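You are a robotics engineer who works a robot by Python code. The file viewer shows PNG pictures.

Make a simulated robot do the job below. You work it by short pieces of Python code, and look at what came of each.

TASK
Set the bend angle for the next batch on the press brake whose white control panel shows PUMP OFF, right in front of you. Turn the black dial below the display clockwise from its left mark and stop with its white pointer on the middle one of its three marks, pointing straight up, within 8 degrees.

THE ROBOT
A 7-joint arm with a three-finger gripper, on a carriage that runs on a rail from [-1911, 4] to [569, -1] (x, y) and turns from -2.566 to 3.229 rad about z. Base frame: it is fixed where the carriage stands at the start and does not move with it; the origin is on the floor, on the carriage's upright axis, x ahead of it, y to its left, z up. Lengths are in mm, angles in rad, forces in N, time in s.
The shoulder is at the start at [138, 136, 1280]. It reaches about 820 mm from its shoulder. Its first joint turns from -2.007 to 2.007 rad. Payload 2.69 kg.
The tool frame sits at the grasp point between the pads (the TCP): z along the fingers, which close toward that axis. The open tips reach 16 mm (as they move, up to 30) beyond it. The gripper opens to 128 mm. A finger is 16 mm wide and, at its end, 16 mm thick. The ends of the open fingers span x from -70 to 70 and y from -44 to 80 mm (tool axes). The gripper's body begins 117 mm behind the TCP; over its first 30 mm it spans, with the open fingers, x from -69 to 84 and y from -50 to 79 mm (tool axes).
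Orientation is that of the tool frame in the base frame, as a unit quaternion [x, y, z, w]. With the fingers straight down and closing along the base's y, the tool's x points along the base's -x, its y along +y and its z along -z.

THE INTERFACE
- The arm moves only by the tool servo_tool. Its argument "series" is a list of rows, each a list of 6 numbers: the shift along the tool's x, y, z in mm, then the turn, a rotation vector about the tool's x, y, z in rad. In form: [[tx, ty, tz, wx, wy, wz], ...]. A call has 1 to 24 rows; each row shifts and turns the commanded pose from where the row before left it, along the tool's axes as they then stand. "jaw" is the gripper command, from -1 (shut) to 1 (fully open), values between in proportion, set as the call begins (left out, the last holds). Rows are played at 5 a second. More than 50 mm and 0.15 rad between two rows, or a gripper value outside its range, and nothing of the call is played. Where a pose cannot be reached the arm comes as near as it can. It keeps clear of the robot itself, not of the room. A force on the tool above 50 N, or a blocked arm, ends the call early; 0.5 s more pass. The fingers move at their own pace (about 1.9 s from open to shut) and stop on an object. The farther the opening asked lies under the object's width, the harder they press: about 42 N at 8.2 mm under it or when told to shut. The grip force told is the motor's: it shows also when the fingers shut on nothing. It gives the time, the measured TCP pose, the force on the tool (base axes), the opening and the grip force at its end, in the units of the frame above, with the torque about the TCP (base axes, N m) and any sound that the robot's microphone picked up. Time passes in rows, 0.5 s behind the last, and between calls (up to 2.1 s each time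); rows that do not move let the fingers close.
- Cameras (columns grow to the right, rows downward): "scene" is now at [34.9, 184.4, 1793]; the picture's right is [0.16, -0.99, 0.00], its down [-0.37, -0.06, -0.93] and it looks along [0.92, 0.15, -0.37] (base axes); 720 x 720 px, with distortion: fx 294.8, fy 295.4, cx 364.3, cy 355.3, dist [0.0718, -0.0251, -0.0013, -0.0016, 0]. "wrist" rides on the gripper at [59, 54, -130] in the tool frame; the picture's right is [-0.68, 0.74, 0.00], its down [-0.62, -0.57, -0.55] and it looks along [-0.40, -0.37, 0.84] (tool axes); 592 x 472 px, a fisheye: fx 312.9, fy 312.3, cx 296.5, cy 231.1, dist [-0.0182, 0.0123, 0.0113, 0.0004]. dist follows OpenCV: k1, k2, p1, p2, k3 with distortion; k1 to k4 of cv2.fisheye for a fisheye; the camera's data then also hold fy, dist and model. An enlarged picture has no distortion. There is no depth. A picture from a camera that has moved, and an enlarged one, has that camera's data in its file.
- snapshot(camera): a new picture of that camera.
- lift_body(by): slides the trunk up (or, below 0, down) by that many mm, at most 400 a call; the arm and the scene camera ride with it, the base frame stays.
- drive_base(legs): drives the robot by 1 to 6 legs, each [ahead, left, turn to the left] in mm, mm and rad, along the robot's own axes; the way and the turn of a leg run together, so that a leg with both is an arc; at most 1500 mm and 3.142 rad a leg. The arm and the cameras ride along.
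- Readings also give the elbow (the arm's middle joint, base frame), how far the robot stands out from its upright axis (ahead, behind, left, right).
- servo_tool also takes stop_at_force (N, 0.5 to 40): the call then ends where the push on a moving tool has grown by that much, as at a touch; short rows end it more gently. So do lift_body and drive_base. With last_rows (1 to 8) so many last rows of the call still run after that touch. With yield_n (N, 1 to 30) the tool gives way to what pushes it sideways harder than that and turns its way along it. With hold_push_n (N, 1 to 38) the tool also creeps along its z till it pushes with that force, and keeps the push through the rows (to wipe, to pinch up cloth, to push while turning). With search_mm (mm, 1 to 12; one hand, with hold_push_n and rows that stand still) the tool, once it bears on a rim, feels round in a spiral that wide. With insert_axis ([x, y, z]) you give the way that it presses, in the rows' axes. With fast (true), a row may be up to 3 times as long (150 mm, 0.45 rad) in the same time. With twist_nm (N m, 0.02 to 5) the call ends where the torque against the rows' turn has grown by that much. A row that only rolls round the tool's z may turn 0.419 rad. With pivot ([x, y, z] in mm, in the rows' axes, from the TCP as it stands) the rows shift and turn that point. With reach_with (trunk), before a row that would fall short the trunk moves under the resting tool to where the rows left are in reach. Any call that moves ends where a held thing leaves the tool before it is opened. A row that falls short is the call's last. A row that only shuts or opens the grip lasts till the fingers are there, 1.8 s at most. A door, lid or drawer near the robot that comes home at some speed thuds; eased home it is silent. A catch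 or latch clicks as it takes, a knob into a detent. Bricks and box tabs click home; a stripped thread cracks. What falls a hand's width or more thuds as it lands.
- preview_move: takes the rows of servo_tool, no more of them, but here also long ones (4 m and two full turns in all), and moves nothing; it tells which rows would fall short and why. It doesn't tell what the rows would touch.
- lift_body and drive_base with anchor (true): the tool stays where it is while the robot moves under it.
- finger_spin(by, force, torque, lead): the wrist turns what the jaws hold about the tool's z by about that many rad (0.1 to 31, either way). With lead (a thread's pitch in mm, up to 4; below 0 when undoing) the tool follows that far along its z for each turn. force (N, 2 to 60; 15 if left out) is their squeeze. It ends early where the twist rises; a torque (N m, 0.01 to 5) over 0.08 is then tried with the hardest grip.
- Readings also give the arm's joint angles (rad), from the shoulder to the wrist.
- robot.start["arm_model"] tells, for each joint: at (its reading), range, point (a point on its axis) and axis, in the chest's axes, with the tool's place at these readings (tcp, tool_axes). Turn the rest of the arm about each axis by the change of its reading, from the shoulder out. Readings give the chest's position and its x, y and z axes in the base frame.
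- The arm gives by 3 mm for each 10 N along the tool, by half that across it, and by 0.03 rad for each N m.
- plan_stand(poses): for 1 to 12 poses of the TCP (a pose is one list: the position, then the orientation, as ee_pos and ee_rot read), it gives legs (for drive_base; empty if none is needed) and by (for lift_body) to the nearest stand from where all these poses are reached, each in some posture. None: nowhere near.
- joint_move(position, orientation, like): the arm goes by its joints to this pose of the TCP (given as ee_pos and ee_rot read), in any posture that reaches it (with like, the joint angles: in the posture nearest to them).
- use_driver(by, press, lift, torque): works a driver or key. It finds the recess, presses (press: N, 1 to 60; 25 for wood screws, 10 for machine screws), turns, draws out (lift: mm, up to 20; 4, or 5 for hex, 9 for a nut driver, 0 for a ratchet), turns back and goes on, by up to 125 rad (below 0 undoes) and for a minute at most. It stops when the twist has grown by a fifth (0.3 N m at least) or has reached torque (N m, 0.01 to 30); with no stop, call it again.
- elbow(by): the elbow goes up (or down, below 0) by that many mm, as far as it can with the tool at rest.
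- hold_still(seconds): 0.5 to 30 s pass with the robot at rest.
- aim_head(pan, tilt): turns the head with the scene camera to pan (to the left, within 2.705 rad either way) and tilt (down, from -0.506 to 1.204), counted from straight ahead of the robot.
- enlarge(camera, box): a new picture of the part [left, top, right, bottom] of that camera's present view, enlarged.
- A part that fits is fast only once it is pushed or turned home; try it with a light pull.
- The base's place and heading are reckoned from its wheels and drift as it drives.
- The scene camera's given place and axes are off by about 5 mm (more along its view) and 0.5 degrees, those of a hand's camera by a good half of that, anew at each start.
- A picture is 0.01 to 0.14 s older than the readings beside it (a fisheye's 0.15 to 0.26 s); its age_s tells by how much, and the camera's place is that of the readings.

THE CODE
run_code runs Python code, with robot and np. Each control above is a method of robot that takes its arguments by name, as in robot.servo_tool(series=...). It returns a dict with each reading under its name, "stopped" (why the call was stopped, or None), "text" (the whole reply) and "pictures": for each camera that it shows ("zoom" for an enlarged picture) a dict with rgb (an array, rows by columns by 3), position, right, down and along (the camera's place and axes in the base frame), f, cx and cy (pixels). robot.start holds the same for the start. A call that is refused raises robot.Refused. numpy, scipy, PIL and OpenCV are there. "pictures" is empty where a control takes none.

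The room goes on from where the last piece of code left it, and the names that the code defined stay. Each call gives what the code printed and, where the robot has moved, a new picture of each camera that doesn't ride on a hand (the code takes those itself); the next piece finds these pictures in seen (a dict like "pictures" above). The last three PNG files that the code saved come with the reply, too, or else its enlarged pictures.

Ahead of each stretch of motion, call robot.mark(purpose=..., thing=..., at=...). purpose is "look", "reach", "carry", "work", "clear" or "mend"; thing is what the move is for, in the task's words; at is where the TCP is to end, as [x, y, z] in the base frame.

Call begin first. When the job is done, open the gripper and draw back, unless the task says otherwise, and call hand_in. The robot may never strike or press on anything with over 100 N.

Request:
begin()

```text
The code runs in /workdir/runs/start0.
time_s: 0.0
ee_pos: [139.1, 361.3, 1448.4]
ee_rot: [0.001, 1.0, 0.0, 0.0]
force: [0.2, 0.5, -0.6]
torque: [0.0, -0.03, -0.03]
width: 127.8
gripper_force: 0.1
joint angles: [-1.052, -0.511, 0.002, 1.079, -1.295, 2.861, 0.271]
elbow: [138.1, 170.6, 1587.6]
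trunk travel left (down, up): [-917.0, 73.0]
robot x, y, heading: [-3.2, 3.4, -0.002]
stands out: [779.0, 2122.0, 450.0, 218.0]
chest position: [0.7, -0.7, 1299.9]
chest axes: [[1.0, 0.0, 0.0], [0.0, 1.0, 0.0], [0.0, 0.0, 1.0]]
head pan, tilt: [0.164, 0.379]
at 0 s; pictures: scene
```

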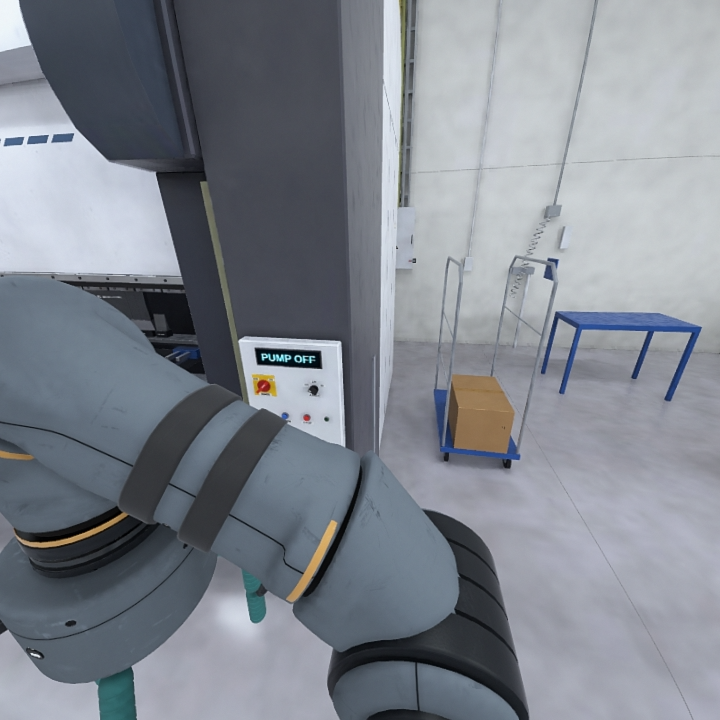

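```python
import json
for k,v in robot.start.items():
    if k not in('pictures',): print(k, v)
p=robot.start['pictures']['scene']
print({k:v for k,v in p.items() if k!='rgb'})
z=robot.enlarge(camera='scene',box=[230,325,360,455])
print({k:v for k,v in z['pictures']['zoom'].items() if k!='rgb'}, z['pictures']['zoom']['rgb'].shape)
z2=robot.enlarge(camera='scene',box=[293,368,333,408])
print({k:v for k,v in z2['pictures']['zoom'].items() if k!='rgb'})
```

```text
stopped None
text time_s: 0.0
ee_pos: [139.1, 361.3, 1448.4]
ee_rot: [0.001, 1.0, 0.0, 0.0]
force: [0.2, 0.5, -0.6]
torque: [0.0, -0.03, -0.03]
width: 127.8
gripper_force: 0.1
joint angles: [-1.052, -0.511, 0.002, 1.079, -1.295, 2.861, 0.271]
elbow: [138.1, 170.6, 1587.6]
trunk travel left (down, up): [-917.0, 73.0]
robot x, y, heading: [-3.2, 3.4, -0.002]
stands out: [779.0, 2122.0, 450.0, 218.0]
chest position: [0.7, -0.7, 1299.9]
chest axes: [[1.0, 0.0, 0.0], [0.0, 1.0, 0.0], [0.0, 0.0, 1.0]]
head pan, tilt: [0.164, 0.379]
time_s 0.0
ee_pos [139.1, 361.3, 1448.4]
ee_rot [0.001, 1.0, 0.0, 0.0]
force [0.2, 0.5, -0.6]
torque [0.0, -0.03, -0.03]
width 127.8
gripper_force 0.1
joint angles [-1.052, -0.511, 0.002, 1.079, -1.295, 2.861, 0.271]
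elbow [138.1, 170.6, 1587.6]
trunk travel left (down, up) [-917.0, 73.0]
robot x, y, heading [-3.2, 3.4, -0.002]
stands out [779.0, 2122.0, 450.0, 218.0]
chest position [0.7, -0.7, 1299.9]
chest axes [[1.0, 0.0, 0.0], [0.0, 1.0, 0.0], [0.0, 0.0, 1.0]]
head pan, tilt [0.164, 0.379]
arm_model {'at': [-1.05243, -0.51225, 0.00192, 1.07896, -1.29469, 2.86007, 0.27], 'range': [[-1.95477, 1.95477], [-2.35619, 2.35619], [-0.31416, 2.70526], [0.03491, 2.56563], [-2.86234, 2.86234], [-2.86234, 2.86234], [-3.00197, 3.00197]], 'point': [[60.0, 0.0, -100.0], [137.8, 136.4, -20.0], [137.8, 136.4, 0.0], [138.0, 172.0, 287.1], [138.3, 221.3, 353.2], [139.1, 361.2, 427.8], [139.1, 361.2, 357.8]], 'axis': [[0.0, 0.0, -1.0], [0.0, 0.0, -1.0], [-1.0, 0.0061, 0.0], [-1.0, 0.0061, 0.0], [0.0053, 0.8824, 0.4705], [-0.231, 0.8347, -0.4998], [0.0, 0.0004, -1.0]], 'slides': [False, False, False, False, False, False, False], 'tcp': [139.1, 361.3, 147.8], 'tool_axes': [[-1.0, -0.0001, 0.0], [-0.0001, 1.0, 0.0004], [0.0, 0.0004, -1.0]]}
{'position': array([  34.9,  184.4, 1793. ]), 'right': array([ 0.1633, -0.9866,  0.    ]), 'down': array([-0.3655, -0.0605, -0.9288]), 'along': array([ 0.9164,  0.1517, -0.3705]), 'f': 294.8, 'cx': 364.3, 'cy': 355.3, 'fy': 295.4, 'dist': array([ 0.0718, -0.0251, -0.0013, -0.0016,  0.    ]), 'model': 'radial', 'age_s': 0.038}
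{'position': array([  34.9,  184.4, 1793. ]), 'right': array([ 0.1633, -0.9866,  0.    ]), 'down': array([-0.3655, -0.0605, -0.9288]), 'along': array([ 0.9164,  0.1517, -0.3705]), 'f': 1644.5, 'cx': 740.2, 'cy': 168.6, 'age_s': 0.038} (720, 720, 3)
{'position': array([  34.9,  184.4, 1793. ]), 'right': array([ 0.1633, -0.9866,  0.    ]), 'down': array([-0.3655, -0.0605, -0.9288]), 'along': array([ 0.9164,  0.1517, -0.3705]), 'f': 4437.2, 'cx': 1128.1, 'cy': -130.0, 'age_s': 0.038}
at 0 s; pictures: 002_zoom.png, 003_zoom.png
```

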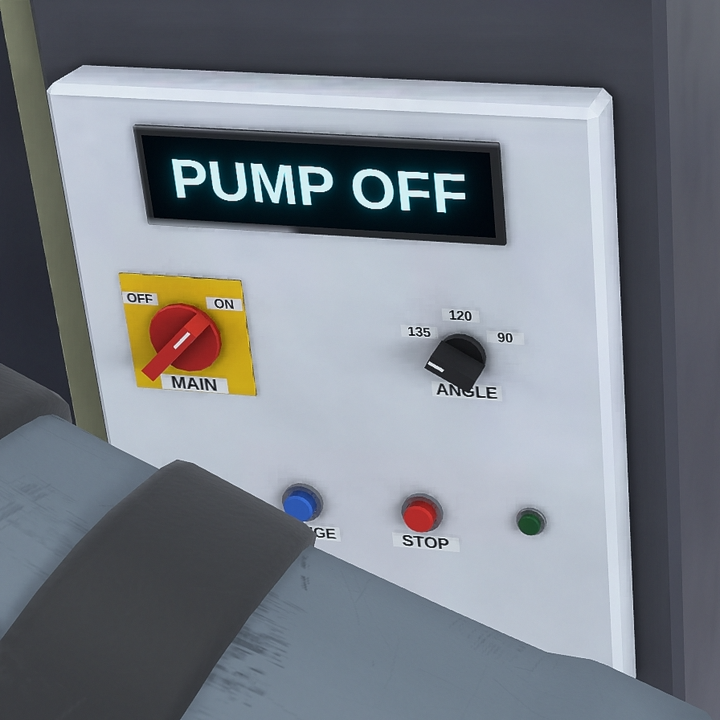

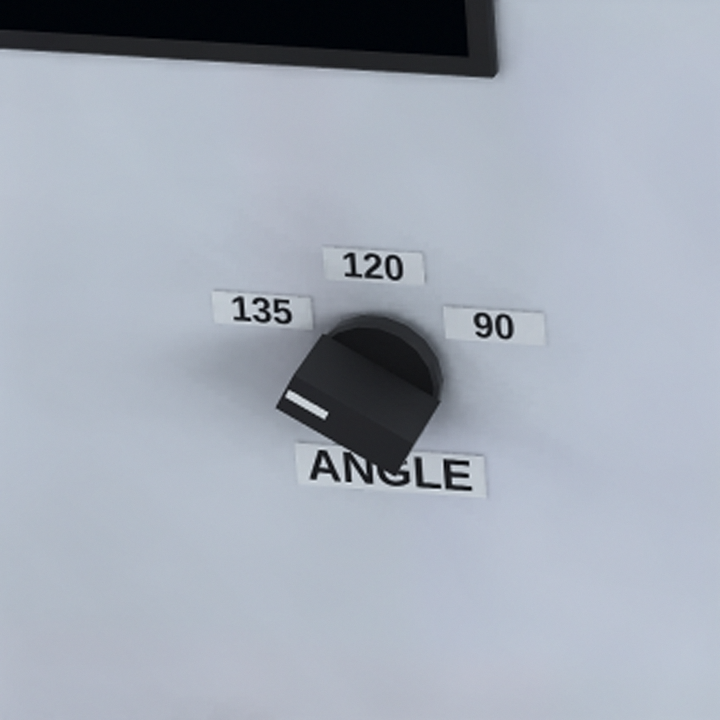

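```python
from PIL import Image
import cv2
Z1=z['pictures']['zoom']; Z2=z2['pictures']['zoom']; S0=p
w=robot.snapshot(camera='wrist'); W0=w['pictures']['wrist']
print({k:v for k,v in W0.items() if k!='rgb'})
Image.fromarray(W0['rgb']).save('w0.png')
z3=robot.enlarge(camera='scene',box=[200,200,480,480]); Z3=z3['pictures']['zoom']
Image.fromarray(Z3['rgb']).save('z3.png')
print({k:v for k,v in Z3.items() if k!='rgb'})
```

```text
{'position': array([  80.1,  416.3, 1579.5]), 'right': array([6.767e-01, 7.362e-01, 2.000e-04]), 'down': array([ 0.615 , -0.5655,  0.5497]), 'along': array([ 0.4047, -0.3718, -0.8354]), 'f': 312.9, 'cx': 296.5, 'cy': 231.1, 'fy': 312.3, 'dist': array([-0.0182,  0.0123,  0.0113,  0.0004]), 'model': 'fisheye', 'age_s': 0.19}
{'position': array([  34.9,  184.4, 1793. ]), 'right': array([ 0.1633, -0.9866,  0.    ]), 'down': array([-0.3655, -0.0605, -0.9288]), 'along': array([ 0.9164,  0.1517, -0.3705]), 'f': 770.5, 'cx': 420.1, 'cy': 397.7, 'age_s': 0.038}
at 0 s; pictures: w0.png, z3.png
```

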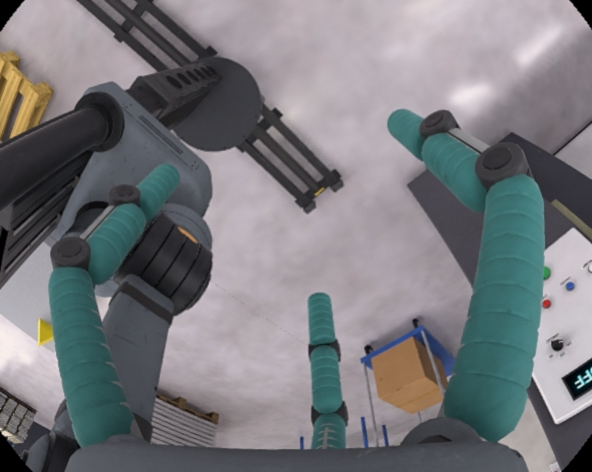

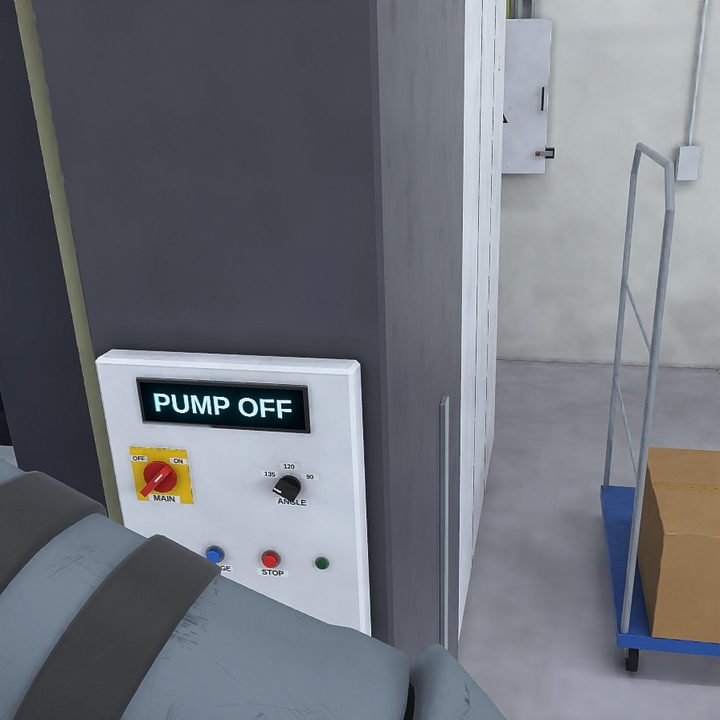

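```python
z4=robot.enlarge(camera='wrist',box=[510,270,590,400]); Z4=z4['pictures']['zoom']
print({k:v for k,v in Z4.items() if k!='rgb'},Z4['rgb'].shape)
Image.fromarray(Z4['rgb']).save('z4.png')
Image.fromarray(Z1['rgb']).save('z1.png')
```

```text
{'position': array([  80.1,  416.3, 1579.5]), 'right': array([6.767e-01, 7.362e-01, 2.000e-04]), 'down': array([ 0.615 , -0.5655,  0.5497]), 'along': array([ 0.4047, -0.3718, -0.8354]), 'f': 778.5, 'cx': -639.1, 'cy': -117.1, 'age_s': 0.19} (592, 592, 3)
at 0 s; pictures: z4.png, z1.png
```

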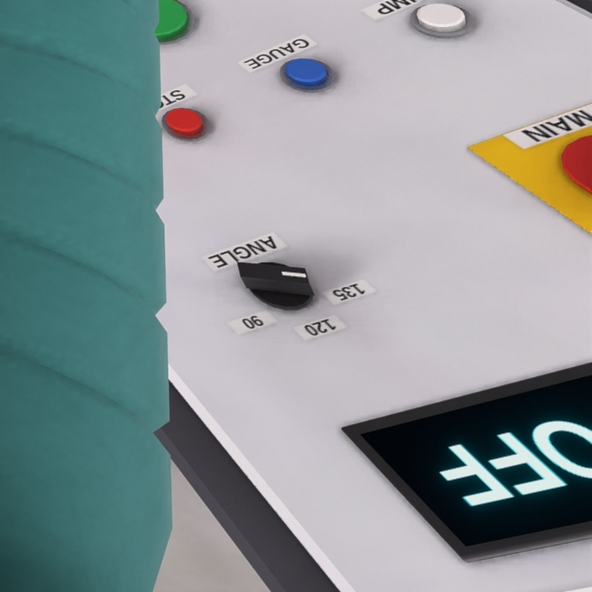

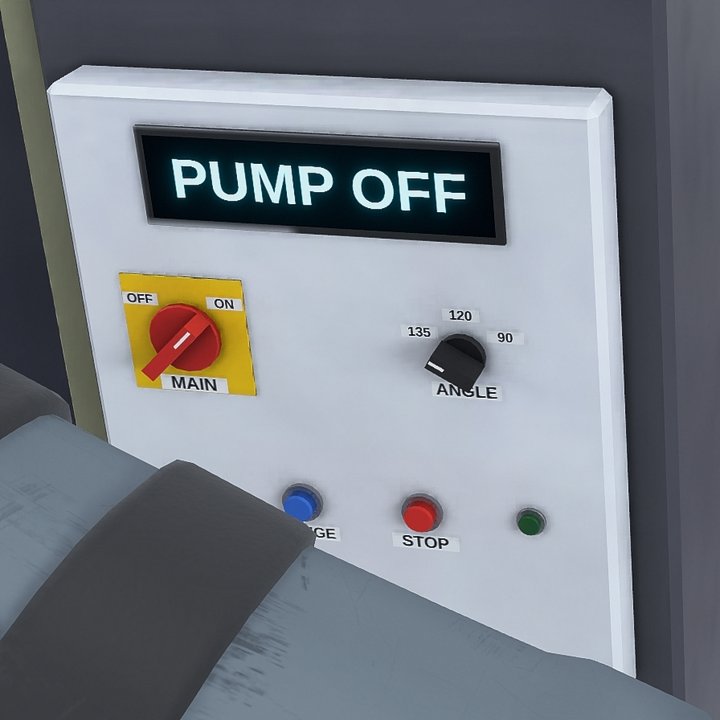

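```python
np.set_printoptions(precision=3,suppress=True,linewidth=150)
def ray(P,u,v):
    d=P['right']*(u-P['cx'])/P['f']+P['down']*(v-P['cy'])/P['f']+P['along']
    return np.array(P['position'],float),d/np.linalg.norm(d)
def tri(rs):
    A=np.zeros((3,3));b=np.zeros(3)
    for o,d in rs:
        M=np.eye(3)-np.outer(d,d);A+=M;b+=M@o
    x=np.linalg.solve(A,b)
    return x,[round(float(np.linalg.norm(np.cross(x-o,d))),1) for o,d in rs]
def proj(P,X):
    d=np.array(X)-P['position'];z=d@P['along']
    return np.array([P['cx']+P['f']*(d@P['right'])/z,P['cy']+P['f']*(d@P['down'])/z])
pts={'120':((460,315.5),(320,327)),'135':((419,332),(349,292)),'90':((505,338),(252,323)),'stop':((421,516),(183,121)),'gauge':((299,505),(306,71)),'ptr':((434.5,368.5),(293.5,274)),'yel_br':((258,396),(469,148)),'disp_br':((506,245),(342,428)),'disp_tr':((501,143),(465,559))}
for k,(a,b) in pts.items(): print(k,*tri([ray(Z1,*a),ray(Z4,*b)]))
# horizontal lines -> panel direction
def hdir(P,a,b):
    n=np.cross(ray(P,*a)[1],ray(P,*b)[1]);d=np.cross(n,[0,0,1]);return d/np.linalg.norm(d)
print(hdir(Z1,(134,126),(501,143)),hdir(Z1,(148,223),(506,245)),hdir(Z1,(83,65),(603,88)),hdir(Z4,(342,428),(591,362)))
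```

```text
120 [1009.136  541.444 1275.701] [1.4, 1.4]
135 [1009.045  572.388 1260.573] [1.1, 1.1]
90 [1005.63   508.81  1262.775] [1.4, 1.4]
stop [1011.546  583.11  1105.867] [1.8, 1.8]
gauge [1012.753  678.678 1104.501] [1.7, 1.7]
ptr [ 974.303  549.587 1252.481] [1.1, 1.1]
yel_br [1014.718  702.711 1195.467] [0.1, 0.1]
disp_br [1007.183  504.883 1333.085] [1.1, 1.1]
disp_tr [1012.647  506.023 1404.629] [1.1, 1.1]
[-0.037  0.999  0.   ] [-0.019  1.     0.   ] [-0.03  1.    0.  ] [ 0.038 -0.999  0.   ]
at 0 s; pictures: none, as the robot has not moved
```

```python
from scipy.spatial.transform import Rotation as Rot
def bright(P,name,g=0.5):
    Image.fromarray((255*(P['rgb']/255.)**g).astype(np.uint8)).save(name)
Z5=robot.enlarge(camera='scene',box=[303,380,323,400])['pictures']['zoom']; bright(Z5,'z5.png')
Z6=robot.enlarge(camera='wrist',box=[545,332,571,358])['pictures']['zoom']; bright(Z6,'z6.png')
def toolR(ang,n=np.array([1.,0,0])):
    # ang: direction of tool x, clockwise from up as seen facing the panel
    n=n/np.linalg.norm(n);up=np.array([0,0,1.]);up=up-n*(up@n);up/=np.linalg.norm(up);rt=np.cross(n,up)
    x=up*np.cos(ang)+rt*np.sin(ang)
    return np.column_stack([x,np.cross(n,x),n])
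for off in (0,180):
    poses=[]
    for x,a in((860,-60),(985,-60),(985,-30),(985,0),(860,0)):
        poses.append([x,541,1245]+list(Rot.from_matrix(toolR(np.radians(a+off))).as_quat()))
    r=robot.plan_stand(poses=poses);print(off,r['text'])
```

```text
0 legs: [[450.0, -0.8, 0.0]]
by: 0.0
180 legs: [[450.0, -0.8, 0.0]]
by: 0.0
at 0 s; pictures: scene, z5.png, z6.png
```

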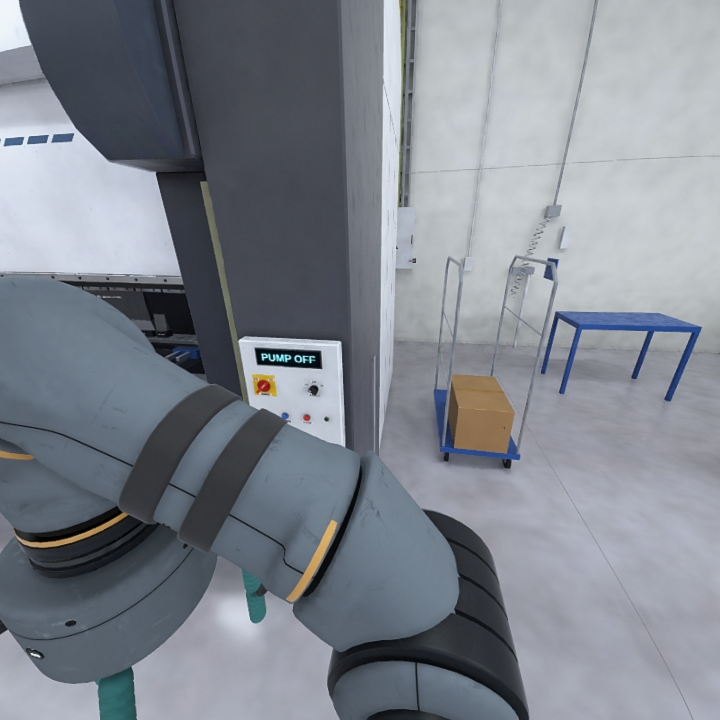

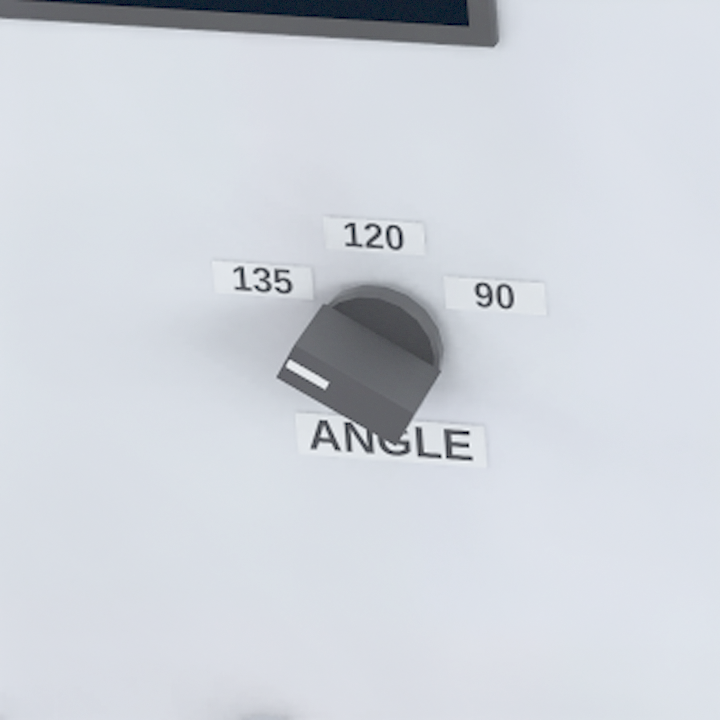

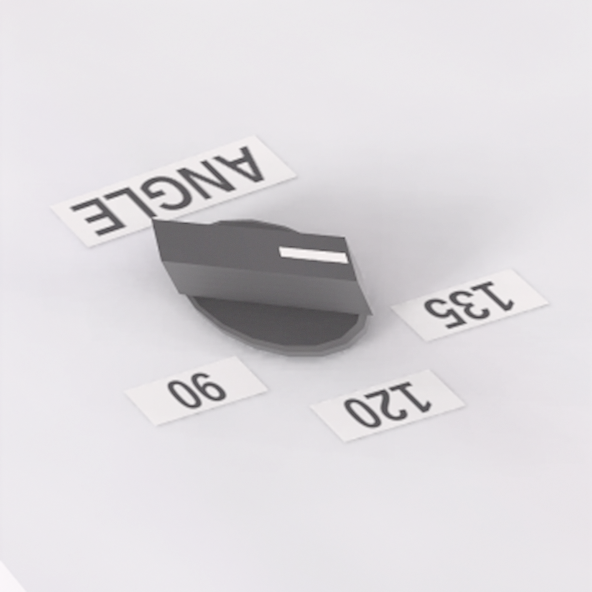

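```python
c={'top_LL':((277,377),(346,237)),'top_UL':((293.5,346),(357,281)),'top_UR':((411,412),(162,261)),'top_LR':((395,444),(152,218)),'base_UL':((324,304),(372,315)),'base_UR':((441,371),(180,293)),
'120':((374.5,237),(388,405)),'135':((262.5,281),(470.5,305)),'90':((496,297),(196,391)),'ANGLE':((391.5,439),(174,191))}
X={}
for k,(a,b) in c.items():
    X[k],e=tri([ray(Z5,*a),ray(Z6,*b)]);print(k,X[k],e)
print(np.linalg.norm(X['top_LL']-X['top_LR']),np.linalg.norm(X['top_LL']-X['top_UL']),np.linalg.norm(X['top_UL']-X['base_UL']))
def onplane(P,u,v,x0,n=np.array([1.,0,0])):
    o,d=ray(P,u,v);return o+d*((np.array(x0)-o)@n)/(d@n)
for P,i in((Z5,0),(Z6,1)):
    q={k:onplane(P,*c[k][i],[975,541,1245]) for k in c if k.startswith('top')}
    d=q['top_LL']+q['top_UL']-q['top_LR']-q['top_UR']
    print(np.mean(list(q.values()),0),np.degrees(np.arctan2(d[1],d[2])),np.linalg.norm(d)/2,np.linalg.norm(q['top_UL']+q['top_UR']-q['top_LL']-q['top_LR'])/2)
AM=robot.start['arm_model']
def fk(q,chest=np.array([0.7,-0.7,1299.9]),full=False):
    R=np.eye(3);t=np.zeros(3);ps=[]
    for i in range(7):
        a=np.array(AM['axis'][i]);a=a/np.linalg.norm(a);pt=np.array(AM['point'][i])
        ps.append(R@pt+t+chest)
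        Ri=Rot.from_rotvec(a*(q[i]-AM['at'][i])).as_matrix()
        t=t+R@(pt-Ri@pt);R=R@Ri
    out=(R@np.array(AM['tcp'])+t+chest,R@np.array(AM['tool_axes']).T)
    return out+(np.array(ps),) if full else out
from scipy.optimize import least_squares
lo,hi=np.array(AM['range']).T
def ik(pos,R,q0,chest,w=3.):
    def f(q):
        p_,R_=fk(q,chest);return np.r_[p_-pos,300*Rot.from_matrix(R_@R.T).as_rotvec(),w*(q-q0)]
    s=least_squares(f,np.clip(q0,lo+.02,hi-.02),bounds=(lo,hi));return s.x,np.linalg.norm(s.fun[:6])
q0=np.array(AM['at'])
rng=np.random.default_rng(0)
for dx in (300,350,400,450):
  for off in (0,180):
    ch=np.array([dx,-1,1300.]);sols=[]
    q,e=ik(np.array([860,541,1245.]),toolR(np.radians(-60+off)),q0,ch,w=1)
    q2,e2=ik(np.array([980,541,1245.]),toolR(np.radians(-60+off)),q,ch,w=1)
    q3,e3=ik(np.array([980,541,1245.]),toolR(np.radians(off)),q2,ch,w=1)
    print(dx,off,q,round(e,1),q2,round(e2,1),q3,round(e3,1))
```

```text
top_LL [ 980.916  559.303 1248.685] [1.1, 1.1]
top_UL [ 978.034  553.065 1259.535] [1.2, 1.2]
top_UR [ 978.204  523.085 1242.759] [1.8, 1.8]
top_LR [ 981.457  529.178 1231.335] [1.6, 1.6]
base_UL [1001.868  553.252 1259.019] [1.2, 1.2]
base_UR [1003.117  523.41  1241.362] [1.4, 1.4]
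120 [1009.845  541.406 1275.345] [1.1, 1.1]
135 [1009.705  572.623 1260.22 ] [1.0, 1.0]
90 [1009.423  509.717 1260.895] [1.2, 1.2]
ANGLE [1013.827  542.093 1213.959] [1.2, 1.2]
34.76734795141327 12.843702302982775 23.840955169143697
[ 975.     540.199 1249.5  ] 61.31893364361592 33.93055381301447 10.6248133149849
[ 975.     539.645 1246.157] 60.24025145234729 34.851095028932534 11.418895851412898
300 0 [-0.246 -1.217  1.581  0.035 -2.084  1.843  3.002] 52.4 [-0.42  -0.779  1.52   0.035 -1.835  1.485  3.002] 75.6 [-1.325  0.413  1.26   0.944  1.484 -1.24   2.661] 0.0
300 180 [-0.696 -0.653  1.106  1.316 -2.262  1.712  0.865] 0.0 [-0.697 -0.412  1.259  0.945 -2.265  1.425  0.803] 0.0 [-0.509 -0.651  1.346  0.742 -2.197  1.441  1.712] 0.0
350 0 [-0.221 -1.337  1.607  0.035 -2.17   1.968  3.002] 39.5 [-0.32  -0.998  1.544  0.035 -1.947  1.646  3.002] 67.4 [-1.367  0.383  1.151  1.205  1.523 -1.381  2.839] 0.0
350 180 [-0.729 -0.721  1.072  1.404 -2.232  1.808  0.866] 0.0 [-0.678 -0.531  1.179  1.136 -2.28   1.557  0.843] 0.0 [-0.499 -0.757  1.251  0.965 -2.229  1.574  1.775] 0.0
400 0 [-0.212 -1.437  1.631  0.035 -2.245  2.08   3.002] 24.7 [-0.261 -1.161  1.57   0.035 -2.047  1.79   3.002] 57.1 [-0.481 -1.111  1.448  0.035 -2.768  2.862  3.002] 251.6
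400 180 [-0.773 -0.78   1.05   1.461 -2.194  1.896  0.855] 0.0 [-0.685 -0.624  1.124  1.271 -2.27   1.671  0.861] 0.0 [-0.507 -0.846  1.19   1.109 -2.23   1.69   1.798] 0.0
450 0 [-0.217 -1.521  1.652  0.035 -2.309  2.18   3.002] 8.4 [-0.229 -1.292  1.596  0.035 -2.137  1.92   3.002] 44.9 [-0.486 -1.162  1.453  0.035 -2.778  2.862  3.002] 224.4
450 180 [-0.828 -0.827  1.038  1.492 -2.153  1.981  0.833] 0.0 [-0.709 -0.702  1.086  1.369 -2.244  1.771  0.864] 0.0 [-0.529 -0.925  1.15   1.207 -2.215  1.796  1.8  ] 0.0
at 0 s; pictures: none, as the robot has not moved
```

```python
robot.mark(purpose='reach',thing='black dial',at=[970,539,1249])
r=robot.drive_base(legs=[[400,-0.7,0]]);print(r['text'])
def pose(r): return np.array(r['ee_pos'],float),Rot.from_quat(r['ee_rot']).as_matrix()
def rows_from(ps):
    out=[]
    for (p0,R0),(p1,R1) in zip(ps[:-1],ps[1:]):
        out.append([float(v) for v in np.r_[R0.T@(p1-p0),Rot.from_matrix(R0.T@R1).as_rotvec()]])
    return out
p0,R0=pose(r)
R1=toolR(np.radians(120));p1=np.array([905,541,1245.])-4.6*R1[:,1]
rv=Rot.from_matrix(R0.T@R1).as_rotvec()
N=22
ps=[]
for i in range(N+1):
    u=i/N;s=u*u*(3-2*u)
    pc=p1-np.array([150,0,0])
    ps.append(((1-s)**2*p0+2*s*(1-s)*pc+s*s*p1,R0@Rot.from_rotvec(rv*s).as_matrix()))
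rows=rows_from(ps)
print(np.linalg.norm(np.array(rows)[:,:3],axis=1).max(),np.linalg.norm(np.array(rows)[:,3:],axis=1).max())
print(robot.preview_move(series=rows)['text'])
q=np.array(r['joint angles'])
for pp,RR in ps[::2]:
    q,e=ik(pp,RR,q,np.array(r['chest position']));print(pp,q,round(e,1))
```

```text
time_s: 2.9
ee_pos: [539.4, 361.7, 1447.2]
ee_rot: [0.001, 1.0, 0.0, 0.0]
force: [0.3, 0.1, 0.3]
torque: [0.0, 0.03, 0.02]
width: 127.8
gripper_force: 0.1
joint angles: [-1.052, -0.513, 0.002, 1.079, -1.295, 2.861, 0.271]
elbow: [535.3, 170.2, 1587.6]
trunk travel left (down, up): [-917.0, 73.0]
robot x, y, heading: [398.8, 0.4, -0.001]
stands out: [380.0, 2521.0, 450.0, 219.0]
chest position: [399.9, -2.0, 1299.3]
chest axes: [[1.0, -0.0001, -0.0007], [0.0001, 1.0, 0.0], [0.0007, 0.0, 1.0]]
head pan, tilt: [0.164, 0.379]
33.939667849622005 0.12404630529650308
every row is in reach
[ 539.4  361.7 1447.2] [-1.078 -0.47   0.004  1.076 -1.297  2.862  0.253] 0.1
[ 549.407  369.849 1438.074] [-1.072 -0.477  0.033  1.09  -1.252  2.773  0.301] 0.0
[ 576.482  391.208 1414.155] [-1.053 -0.503  0.113  1.119 -1.197  2.595  0.378] 0.0
[ 615.937  420.43  1381.43 ] [-1.032 -0.534  0.236  1.144 -1.195  2.405  0.433] 0.0
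[ 663.062  452.1   1345.964] [-1.013 -0.56   0.383  1.165 -1.248  2.222  0.481] 0.0
[ 713.438  481.597 1312.932] [-0.993 -0.584  0.535  1.191 -1.346  2.053  0.54 ] 0.0
[ 763.155  505.667 1285.977] [-0.963 -0.608  0.679  1.232 -1.486  1.912  0.616] 0.0
[ 808.918  522.714 1266.886] [-0.922 -0.633  0.803  1.288 -1.662  1.815  0.705] 0.0
[ 848.043  532.8   1255.591] [-0.874 -0.653  0.904  1.349 -1.857  1.772  0.787] 0.0
[ 878.356  537.356 1250.489] [-0.825 -0.667  0.979  1.402 -2.043  1.775  0.846] 0.0
[ 897.977  538.604 1249.091] [-0.788 -0.673  1.026  1.439 -2.182  1.797  0.876] 0.0
[ 905.     538.7   1248.984] [-0.774 -0.675  1.042  1.453 -2.235  1.809  0.885] 0.0
at 3 s; pictures: scene
```

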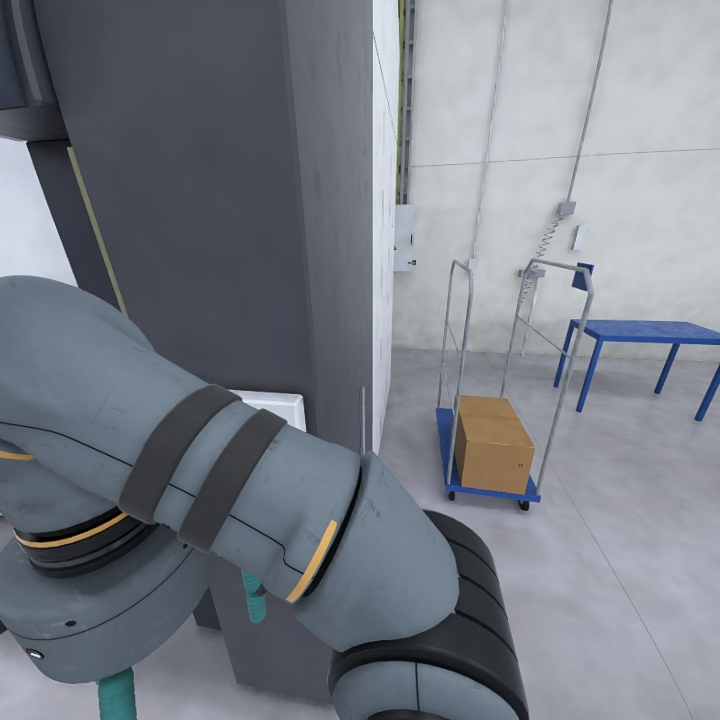

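```python
W1=robot.snapshot(camera='wrist')['pictures']['wrist'];Image.fromarray(W1['rgb']).save('w1.png')
def fproj(P,X):
    d=np.array(X,float)-P['position'];c_=np.array([d@P['right'],d@P['down'],d@P['along']])
    rr=np.hypot(c_[0],c_[1]);th=np.arctan2(rr,c_[2]);k=P['dist']
    td=th*(1+k[0]*th**2+k[1]*th**4+k[2]*th**6+k[3]*th**8)
    return np.array([P['cx']+P['f']*td*c_[0]/rr,P['cy']+P['fy']*td*c_[1]/rr])
print(fproj(W1,[1000,541,1245]),fproj(W1,[1011,583,1105]))
Z7=robot.enlarge(camera='scene',box=[230,370,330,450])['pictures']['zoom'];Image.fromarray(Z7['rgb']).save('z7.png')
```

```text
[541.673 267.062] [521.825 217.829]
at 3 s; pictures: w1.png, z7.png
```

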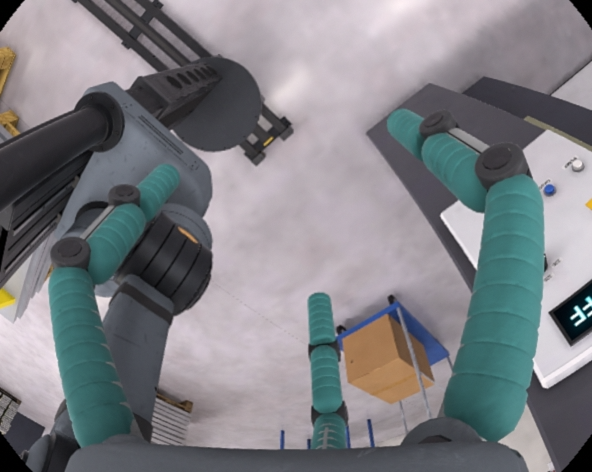

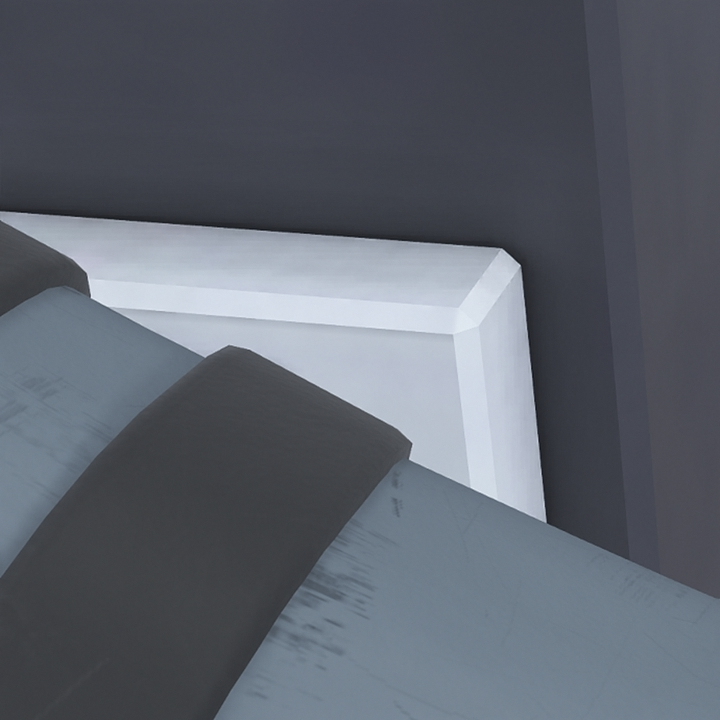

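```python
print(tri([ray(Z7,454,334),ray(Z1,588,120)]))
Z8=robot.enlarge(camera='wrist',box=[530,240,580,290])['pictures']['zoom'];Image.fromarray(Z8['rgb']).save('z8.png')
for k in('120','135','90'):print(k,proj(Z8,X[k]))
```

```text
(array([ 985.513,  438.732, 1434.894]), [1.0, 1.0])
120 [234.919 386.738]
135 [318.76  286.311]
90 [ 56.407 403.918]
at 3 s; pictures: z8.png
```

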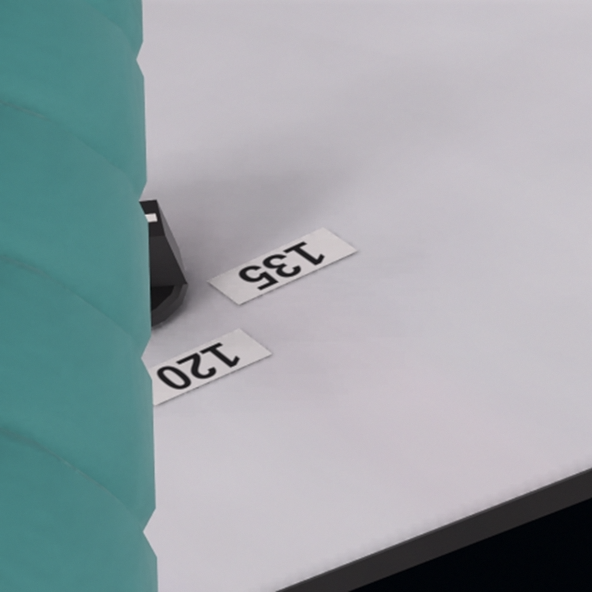

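```python
for k,uv in(('120',(199,367)),('135',(283,266))):
    a,b=c[k]
    print(k,tri([ray(Z6,*b),ray(Z8,*uv)]),tri([ray(Z5,*a),ray(Z8,*uv)]),tri([ray(Z5,*a),ray(Z6,*b),ray(Z8,*uv)]))
```

```text
120 (array([ 986.449,  535.854, 1281.45 ]), [1.8, 1.8]) (array([ 966.957,  528.038, 1295.672]), [3.2, 3.2]) (array([ 995.487,  537.371, 1279.513]), [3.9, 1.4, 3.8])
135 (array([ 986.504,  566.406, 1266.609]), [1.9, 1.9]) (array([ 956.162,  553.854, 1287.463]), [2.9, 2.9]) (array([ 994.642,  568.007, 1264.903]), [3.8, 1.5, 3.8])
at 3 s; pictures: none, as the robot has not moved
```

```python
robot.mark(purpose='reach',thing='black dial',at=[948,533,1256])
p0,R0=pose(r)
R1=toolR(np.radians(120));p1=np.array([880,535.5,1252.])-4.6*R1[:,1]
rv=Rot.from_matrix(R0.T@R1).as_rotvec()
N=20
ps=[]
for i in range(N+1):
    u=i/N;s=u*u*(3-2*u)
    pc=p1-np.array([150,0,0])
    ps.append(((1-s)**2*p0+2*s*(1-s)*pc+s*s*p1,R0@Rot.from_rotvec(rv*s).as_matrix()))
rows=rows_from(ps)
t=robot.preview_move(series=rows)['text'];print(t)
if 'every row is in reach' in t:
    r=robot.servo_tool(series=rows,jaw=-0.25);print(r['text'])
    W2=robot.snapshot(camera='wrist')['pictures']['wrist'];Image.fromarray(W2['rgb']).save('w2.png')
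    print(p1,Rot.from_matrix(R1).as_quat())
    uv=fproj(W2,[975,535.5,1252]);print(uv)
    Z9=robot.enlarge(camera='wrist',box=[int(uv[0]-80),int(uv[1]-80),int(uv[0]+80),int(uv[1]+80)])['pictures']['zoom'];bright(Z9,'z9.png',0.7)
```

```text
every row is in reach
time_s: 7.2
ee_pos: [878.7, 534.1, 1256.9]
ee_rot: [-0.353, 0.612, -0.353, 0.613]
force: [0.6, 0.3, 0.1]
torque: [0.0, 0.0, 0.02]
width: 47.6
gripper_force: 0.1
joint angles: [-0.813, -0.681, 0.991, 1.545, -2.222, 1.852, 0.906]
elbow: [588.8, 372.2, 1426.1]
joints allow a turn about the tool's z of: [2.967, -4.014]
trunk travel left (down, up): [-917.0, 73.0]
robot x, y, heading: [399.1, 0.4, -0.001]
stands out: [510.0, 2521.0, 605.0, 218.0]
chest position: [399.4, -1.9, 1299.3]
chest axes: [[1.0, 0.0, 0.0], [0.0, 1.0, -0.0002], [0.0, 0.0002, 1.0]]
head pan, tilt: [0.164, 0.379]
[ 880.     533.2   1255.984] [-0.354  0.612 -0.354  0.612]
[301.564 150.927]
at 7 s; pictures: scene, w2.png, z9.png
```

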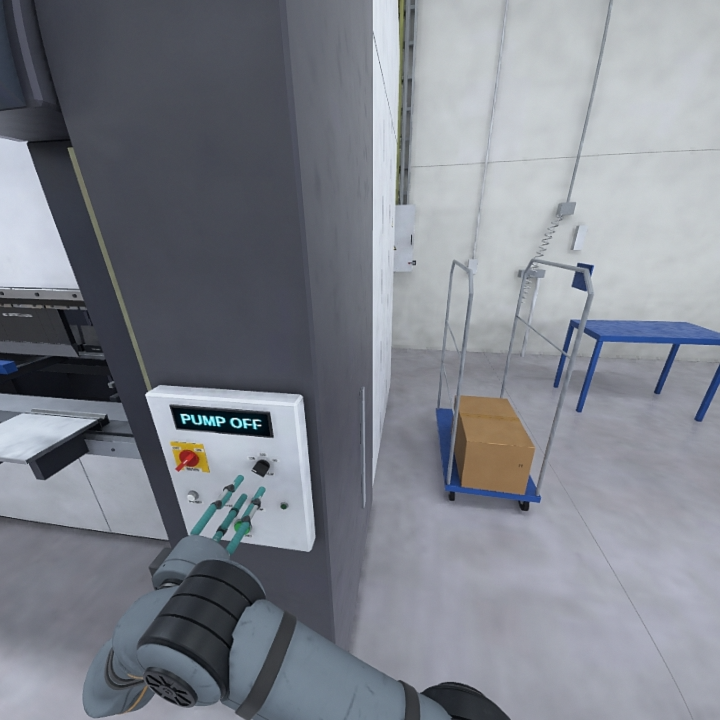

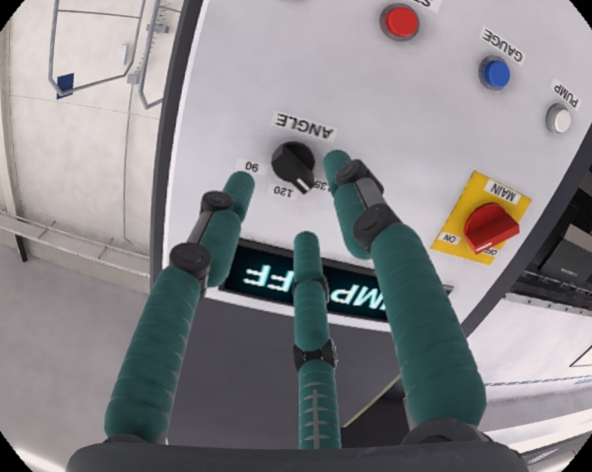

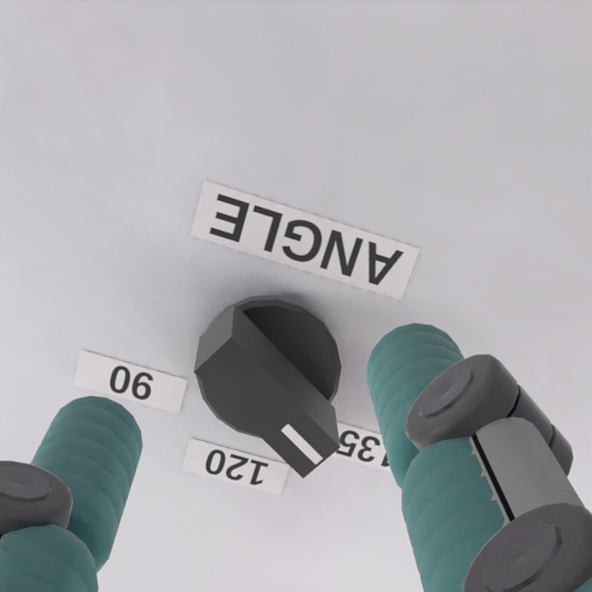

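```python
Z10=robot.enlarge(camera='scene',box=[225,445,290,510])['pictures']['zoom'];bright(Z10,'z10.png',0.6)
Z11=robot.enlarge(camera='scene',box=[140,378,320,558])['pictures']['zoom'];bright(Z11,'z11.png',1)
Z12=robot.enlarge(camera='wrist',box=[360,0,590,280])['pictures']['zoom'];bright(Z12,'z12.png',1)
```

```text
at 7 s; pictures: z10.png, z11.png, z12.png
```

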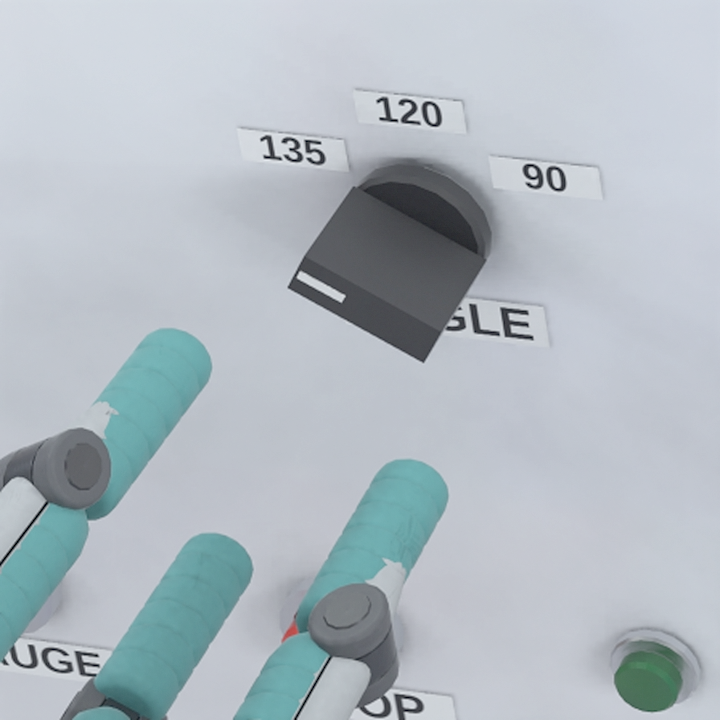

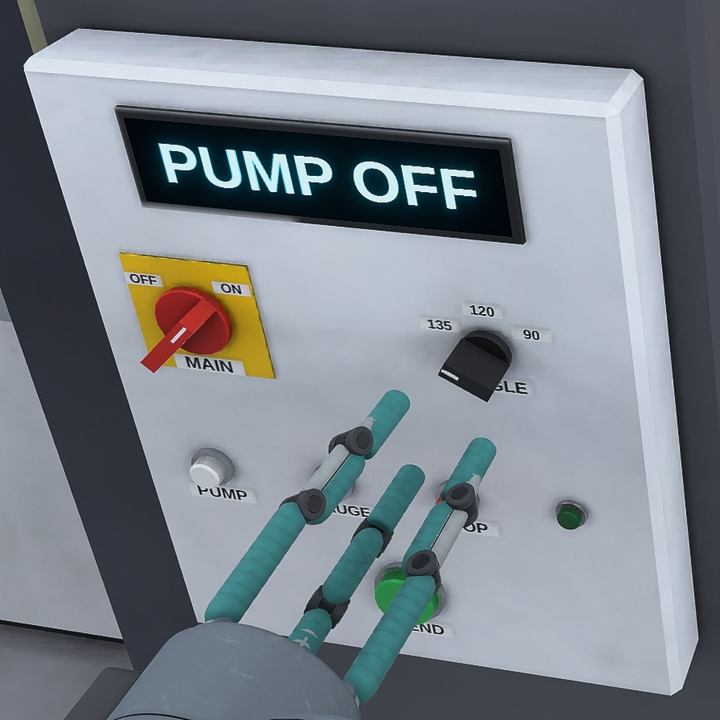

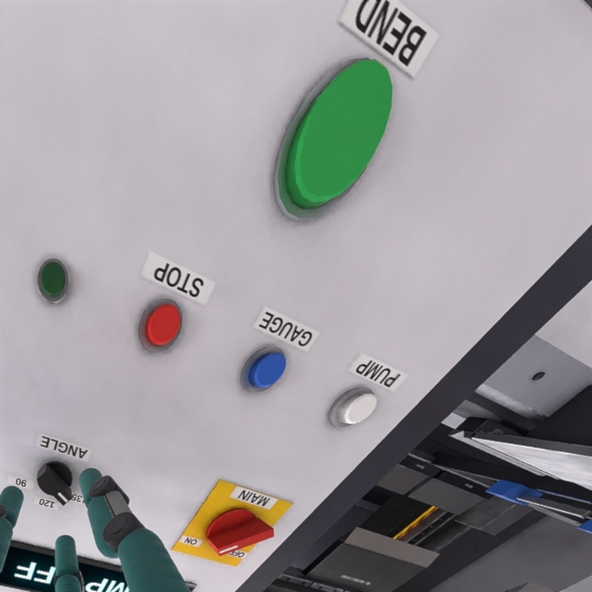

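```python
obs=[]
for k,(a,b) in c.items(): obs+=[(k,Z5,'s',0,a),(k,Z6,'w',0,b)]
for k,uv in {'top_LL':(288,288),'top_UL':(303,257),'top_UR':(440,331),'top_LR':(424,362),'base_UL':(354,186),'base_UR':(486,260),'120':(410,111.5),'135':(293,150),'90':(546,178)}.items(): obs.append((k,Z10,'s',1,uv))
for k,uv in {'top_LL':(339,448),'top_UL':(303,478),'top_UR':(195,371),'top_LR':(232,337),'120':(236.5,466),'90':(130.5,381.5),'ANGLE':(305,239)}.items(): obs.append((k,Z9,'w',2,uv))
obs+=[('120',Z8,'w',1,(199,367)),('135',Z8,'w',1,(283,266))]
obs+=[('yel_br',Z1,'s',0,(258,396)),('yel_br',Z4,'w',0,(469,148)),('yel_br',Z11,'s',1,(275,378)),('yel_br',Z12,'w',2,(219,479))]
obs+=[('yel_tr',Z1,'s',0,(243,279)),('yel_tr',Z11,'s',1,(246,266)),('yel_tr',Z12,'w',2,(172.5,549))]
obs+=[('yel_tl',Z1,'s',0,(119,273)),('yel_tl',Z11,'s',1,(119.5,253)),('yel_tl',Z12,'w',2,(237,566))]
obs+=[('lamp',Z1,'s',0,(530,524)),('lamp',Z11,'s',1,(568,518)),('lamp',Z12,'w',2,(53,279))]
obs+=[('stopl',Z1,'s',0,(425,542)),('stopl',Z12,'w',2,(179,279))]
names=sorted({o[0] for o in obs})
def corr(P,e):
    B=np.column_stack([P['right'],P['down'],P['along']]);B2=B@Rot.from_rotvec(e[3:]).as_matrix()
    Q={k:v for k,v in P.items() if k!='rgb'};Q.update(position=P['position']+B@e[:3],right=B2[:,0],down=B2[:,1],along=B2[:,2]);return Q
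def BA(obs,views):
    names=sorted({o[0] for o in obs})
    nv=len(views)
    x0=np.r_[np.zeros(12+6*nv),np.concatenate([tri([ray(o[1],*o[4]) for o in obs if o[0]==n])[0] for n in names])]
    def f(x):
        E={'s':x[:6],'w':x[6:12]};V=x[12:12+6*nv].reshape(-1,6);XX=dict(zip(names,x[12+6*nv:].reshape(-1,3)))
        res=[x[:6]/[4,4,7,.008,.008,.008],x[6:12]/[2.2,2.2,4,.0045,.0045,.0045]]
        for v,vw in zip(V,views): res.append(v/([2,2,1,.002,.002,.002] if vw[1]==0 else [.6,.6,.6,.0015,.0015,.0015]))
        for n,P,cam,st,uv in obs:
            res.append((proj(corr(P,E[cam]+V[views.index((cam,st))]),XX[n])-uv)/1.2)
        return np.concatenate(res)
    s=least_squares(f,x0,x_scale='jac');C=np.linalg.inv(s.jac.T@s.jac);sd=np.sqrt(np.diag(C))[12+6*nv:].reshape(-1,3)
    XX=dict(zip(names,s.x[12+6*nv:].reshape(-1,3)))
    print('cost',2*s.cost,len(s.fun)-len(s.x),s.x[:6],s.x[6:12])
    for n,d in zip(names,sd):print(n,XX[n],d)
    return s,XX
views=[('s',0),('w',0),('s',1),('w',1),('w',2)]
s,XX=BA(obs,views)
top=np.mean([XX[k] for k in XX if k.startswith('top')],0);d=XX['top_LL']+XX['top_UL']-XX['top_LR']-XX['top_UR']
print('top',top,np.degrees(np.arctan2(d[1],d[2])),np.linalg.norm(d)/2,np.linalg.norm(XX['top_UL']+XX['top_UR']-XX['top_LL']-XX['top_LR'])/2)
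V=s.x[12:42].reshape(-1,6)
Z10c=corr(Z10,s.x[:6]+V[2]);Z9c=corr(Z9,s.x[6:12]+V[4])
pt,Rt=pose(r)
for P,Pc,nm in((Z10,Z10c,'o10.png'),(Z9,Z9c,'o9.png')):
    im=(255*(P['rgb']/255.)**.7).astype(np.uint8).copy()
    for a in(90,210,330):
        cc=(47.6/2+8)*np.array([np.cos(np.radians(a)),np.sin(np.radians(a)),0])
        for zz,rad in((22,8),(26,6.9),(29,3.9),(30,0.1)):
            for b in np.linspace(0,6.28,40):
                uv=proj(Pc,pt+Rt@(cc+[rad*np.cos(b),rad*np.sin(b),zz]));cv2.circle(im,(int(uv[0]),int(uv[1])),1,(255,0,0),-1)
    Image.fromarray(im).save(nm)
```

```text
cost 33.851793372781444 61 [-1.246  2.348 -6.678 -0.001  0.001  0.006] [ 0.129 -0.68  -4.243 -0.002 -0.002  0.005]
120 [ 977.871  531.867 1289.786] [1.815 1.957 1.522]
135 [ 977.758  562.078 1275.193] [1.869 1.977 1.551]
90 [ 977.69   501.256 1275.542] [1.854 1.944 1.563]
ANGLE [ 978.699  531.689 1231.719] [1.932 1.967 1.55 ]
base_UL [ 970.333  543.495 1273.822] [1.876 1.97  1.556]
base_UR [ 970.358  514.318 1257.089] [1.926 1.966 1.6  ]
lamp [ 973.375  491.39  1130.841] [2.393 1.993 1.906]
stopl [ 976.178  571.009 1105.774] [3.959 2.385 2.297]
top_LL [ 948.11   548.961 1264.665] [1.74  1.944 1.484]
top_LR [ 948.657  519.847 1247.656] [1.776 1.926 1.522]
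top_UL [ 947.931  543.685 1273.946] [1.737 1.94  1.486]
top_UR [ 948.594  514.611 1257.13 ] [1.771 1.923 1.524]
yel_br [ 976.795  685.903 1216.137] [2.136 2.266 1.606]
yel_tl [ 977.554  777.215 1304.272] [2.247 2.664 1.653]
yel_tr [ 977.487  686.944 1305.387] [2.16  2.392 1.637]
top [ 948.323  531.776 1260.849] 59.829775226138096 33.658176346224096 10.75073518214396
at 7 s; pictures: o10.png, o9.png
```

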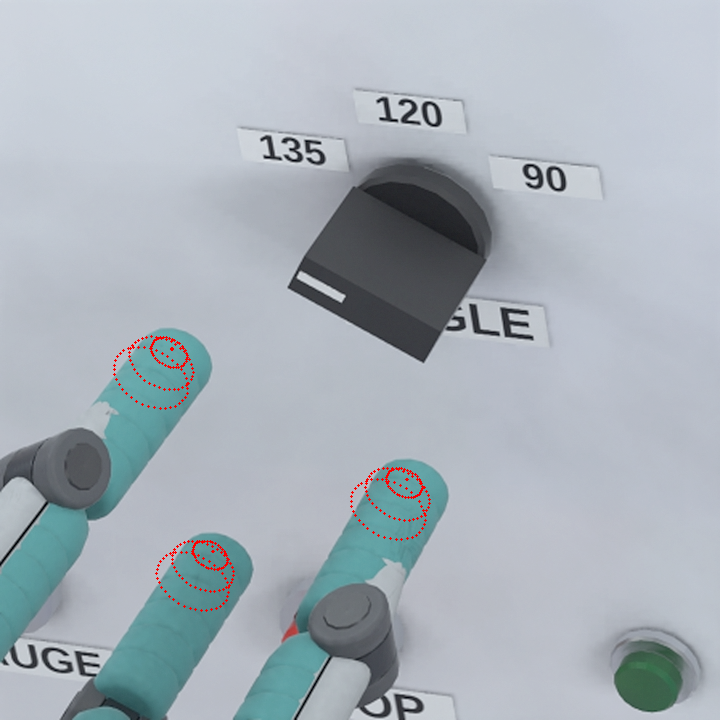

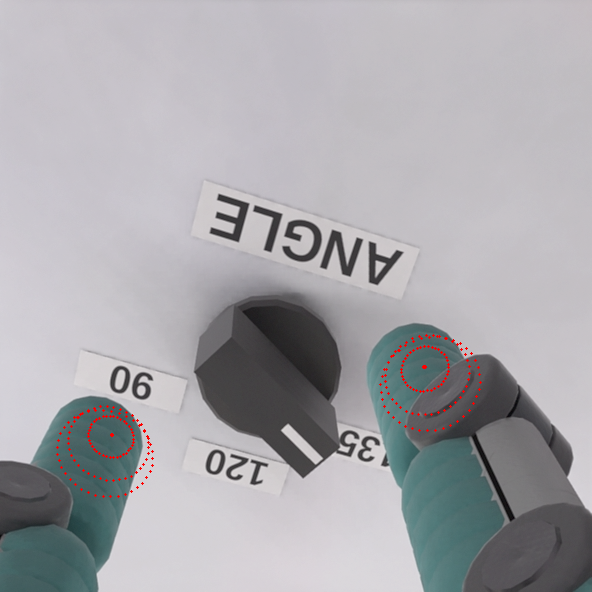

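```python
Z13=robot.enlarge(camera='wrist',box=[210,130,370,290])['pictures']['zoom']
def tealmask(P):
    a=cv2.GaussianBlur(P['rgb'],(0,0),1).astype(float);return ((a[...,1]-a[...,0])/(a[...,1]+a[...,0]+1)>0.06).astype(np.uint8)
def tipfit(P,c0,r0,dirn,im):
    cs,_=cv2.findContours(tealmask(P),cv2.RETR_LIST,cv2.CHAIN_APPROX_NONE);Q=np.concatenate([k[:,0] for k in cs]).astype(float)
    dirn=np.array(dirn,float)/np.linalg.norm(dirn);cc=np.array(c0,float);rr=r0
    for it in range(3):
        D=Q-cc;n=np.linalg.norm(D,axis=1);m=(abs(n-rr)<8)&(D@dirn>0)
        ss=least_squares(lambda x:np.linalg.norm(Q[m]-x[:2],axis=1)-x[2],[*cc,rr],loss='soft_l1');cc,rr=ss.x[:2],ss.x[2]
    cv2.circle(im,(int(round(cc[0])),int(round(cc[1]))),int(round(rr)),(255,0,0),1);return cc,rr
im=Z10['rgb'].copy();T10={a:tipfit(Z10,c0,39,(.55,-.83),im) for a,c0 in((210,(173,367)),(90,(214,571)),(330,(409,499)))};Image.fromarray(im).save('t10.png');print(T10)
Z13c=corr(Z13,s.x[6:12]+V[4]);im=(255*(Z13['rgb']/255.)**.7).astype(np.uint8);T13={}
for a in(90,210,330):
    cc=(47.6/2+8)*np.array([np.cos(np.radians(a)),np.sin(np.radians(a)),0])
    u0=proj(Z13c,pt+Rt@(cc+[0,0,22]));u1=proj(Z13c,pt+Rt@(cc+[0,0,30]))
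    dist=np.linalg.norm(pt+Rt@(cc+[0,0,22])-Z13c['position'])
    T13[a]=tipfit(Z13,u0+[-9,-6],Z13['f']*7.7/dist,u1-u0,im);print(a,u0,T13[a],Z13['f']*8/dist)
Image.fromarray(im).save('t13.png')
```

```text
{210: (array([170.138, 367.726]), np.float64(40.901395563958324)), 90: (array([212.14 , 571.041]), np.float64(39.52296039576462)), 330: (array([407.327, 497.386]), np.float64(40.122761516720786))}
90 [484.002 151.902] (array([467.791, 139.195]), np.float64(52.645091919319306)) 51.40128342374584
210 [368.326 433.324] (array([355.618, 422.315]), np.float64(44.30795701309429)) 44.97897394744626
330 [135.638 226.33 ] (array([122.792, 215.112]), np.float64(50.86952469659526)) 49.76750817051029
at 7 s; pictures: t10.png, t13.png
```

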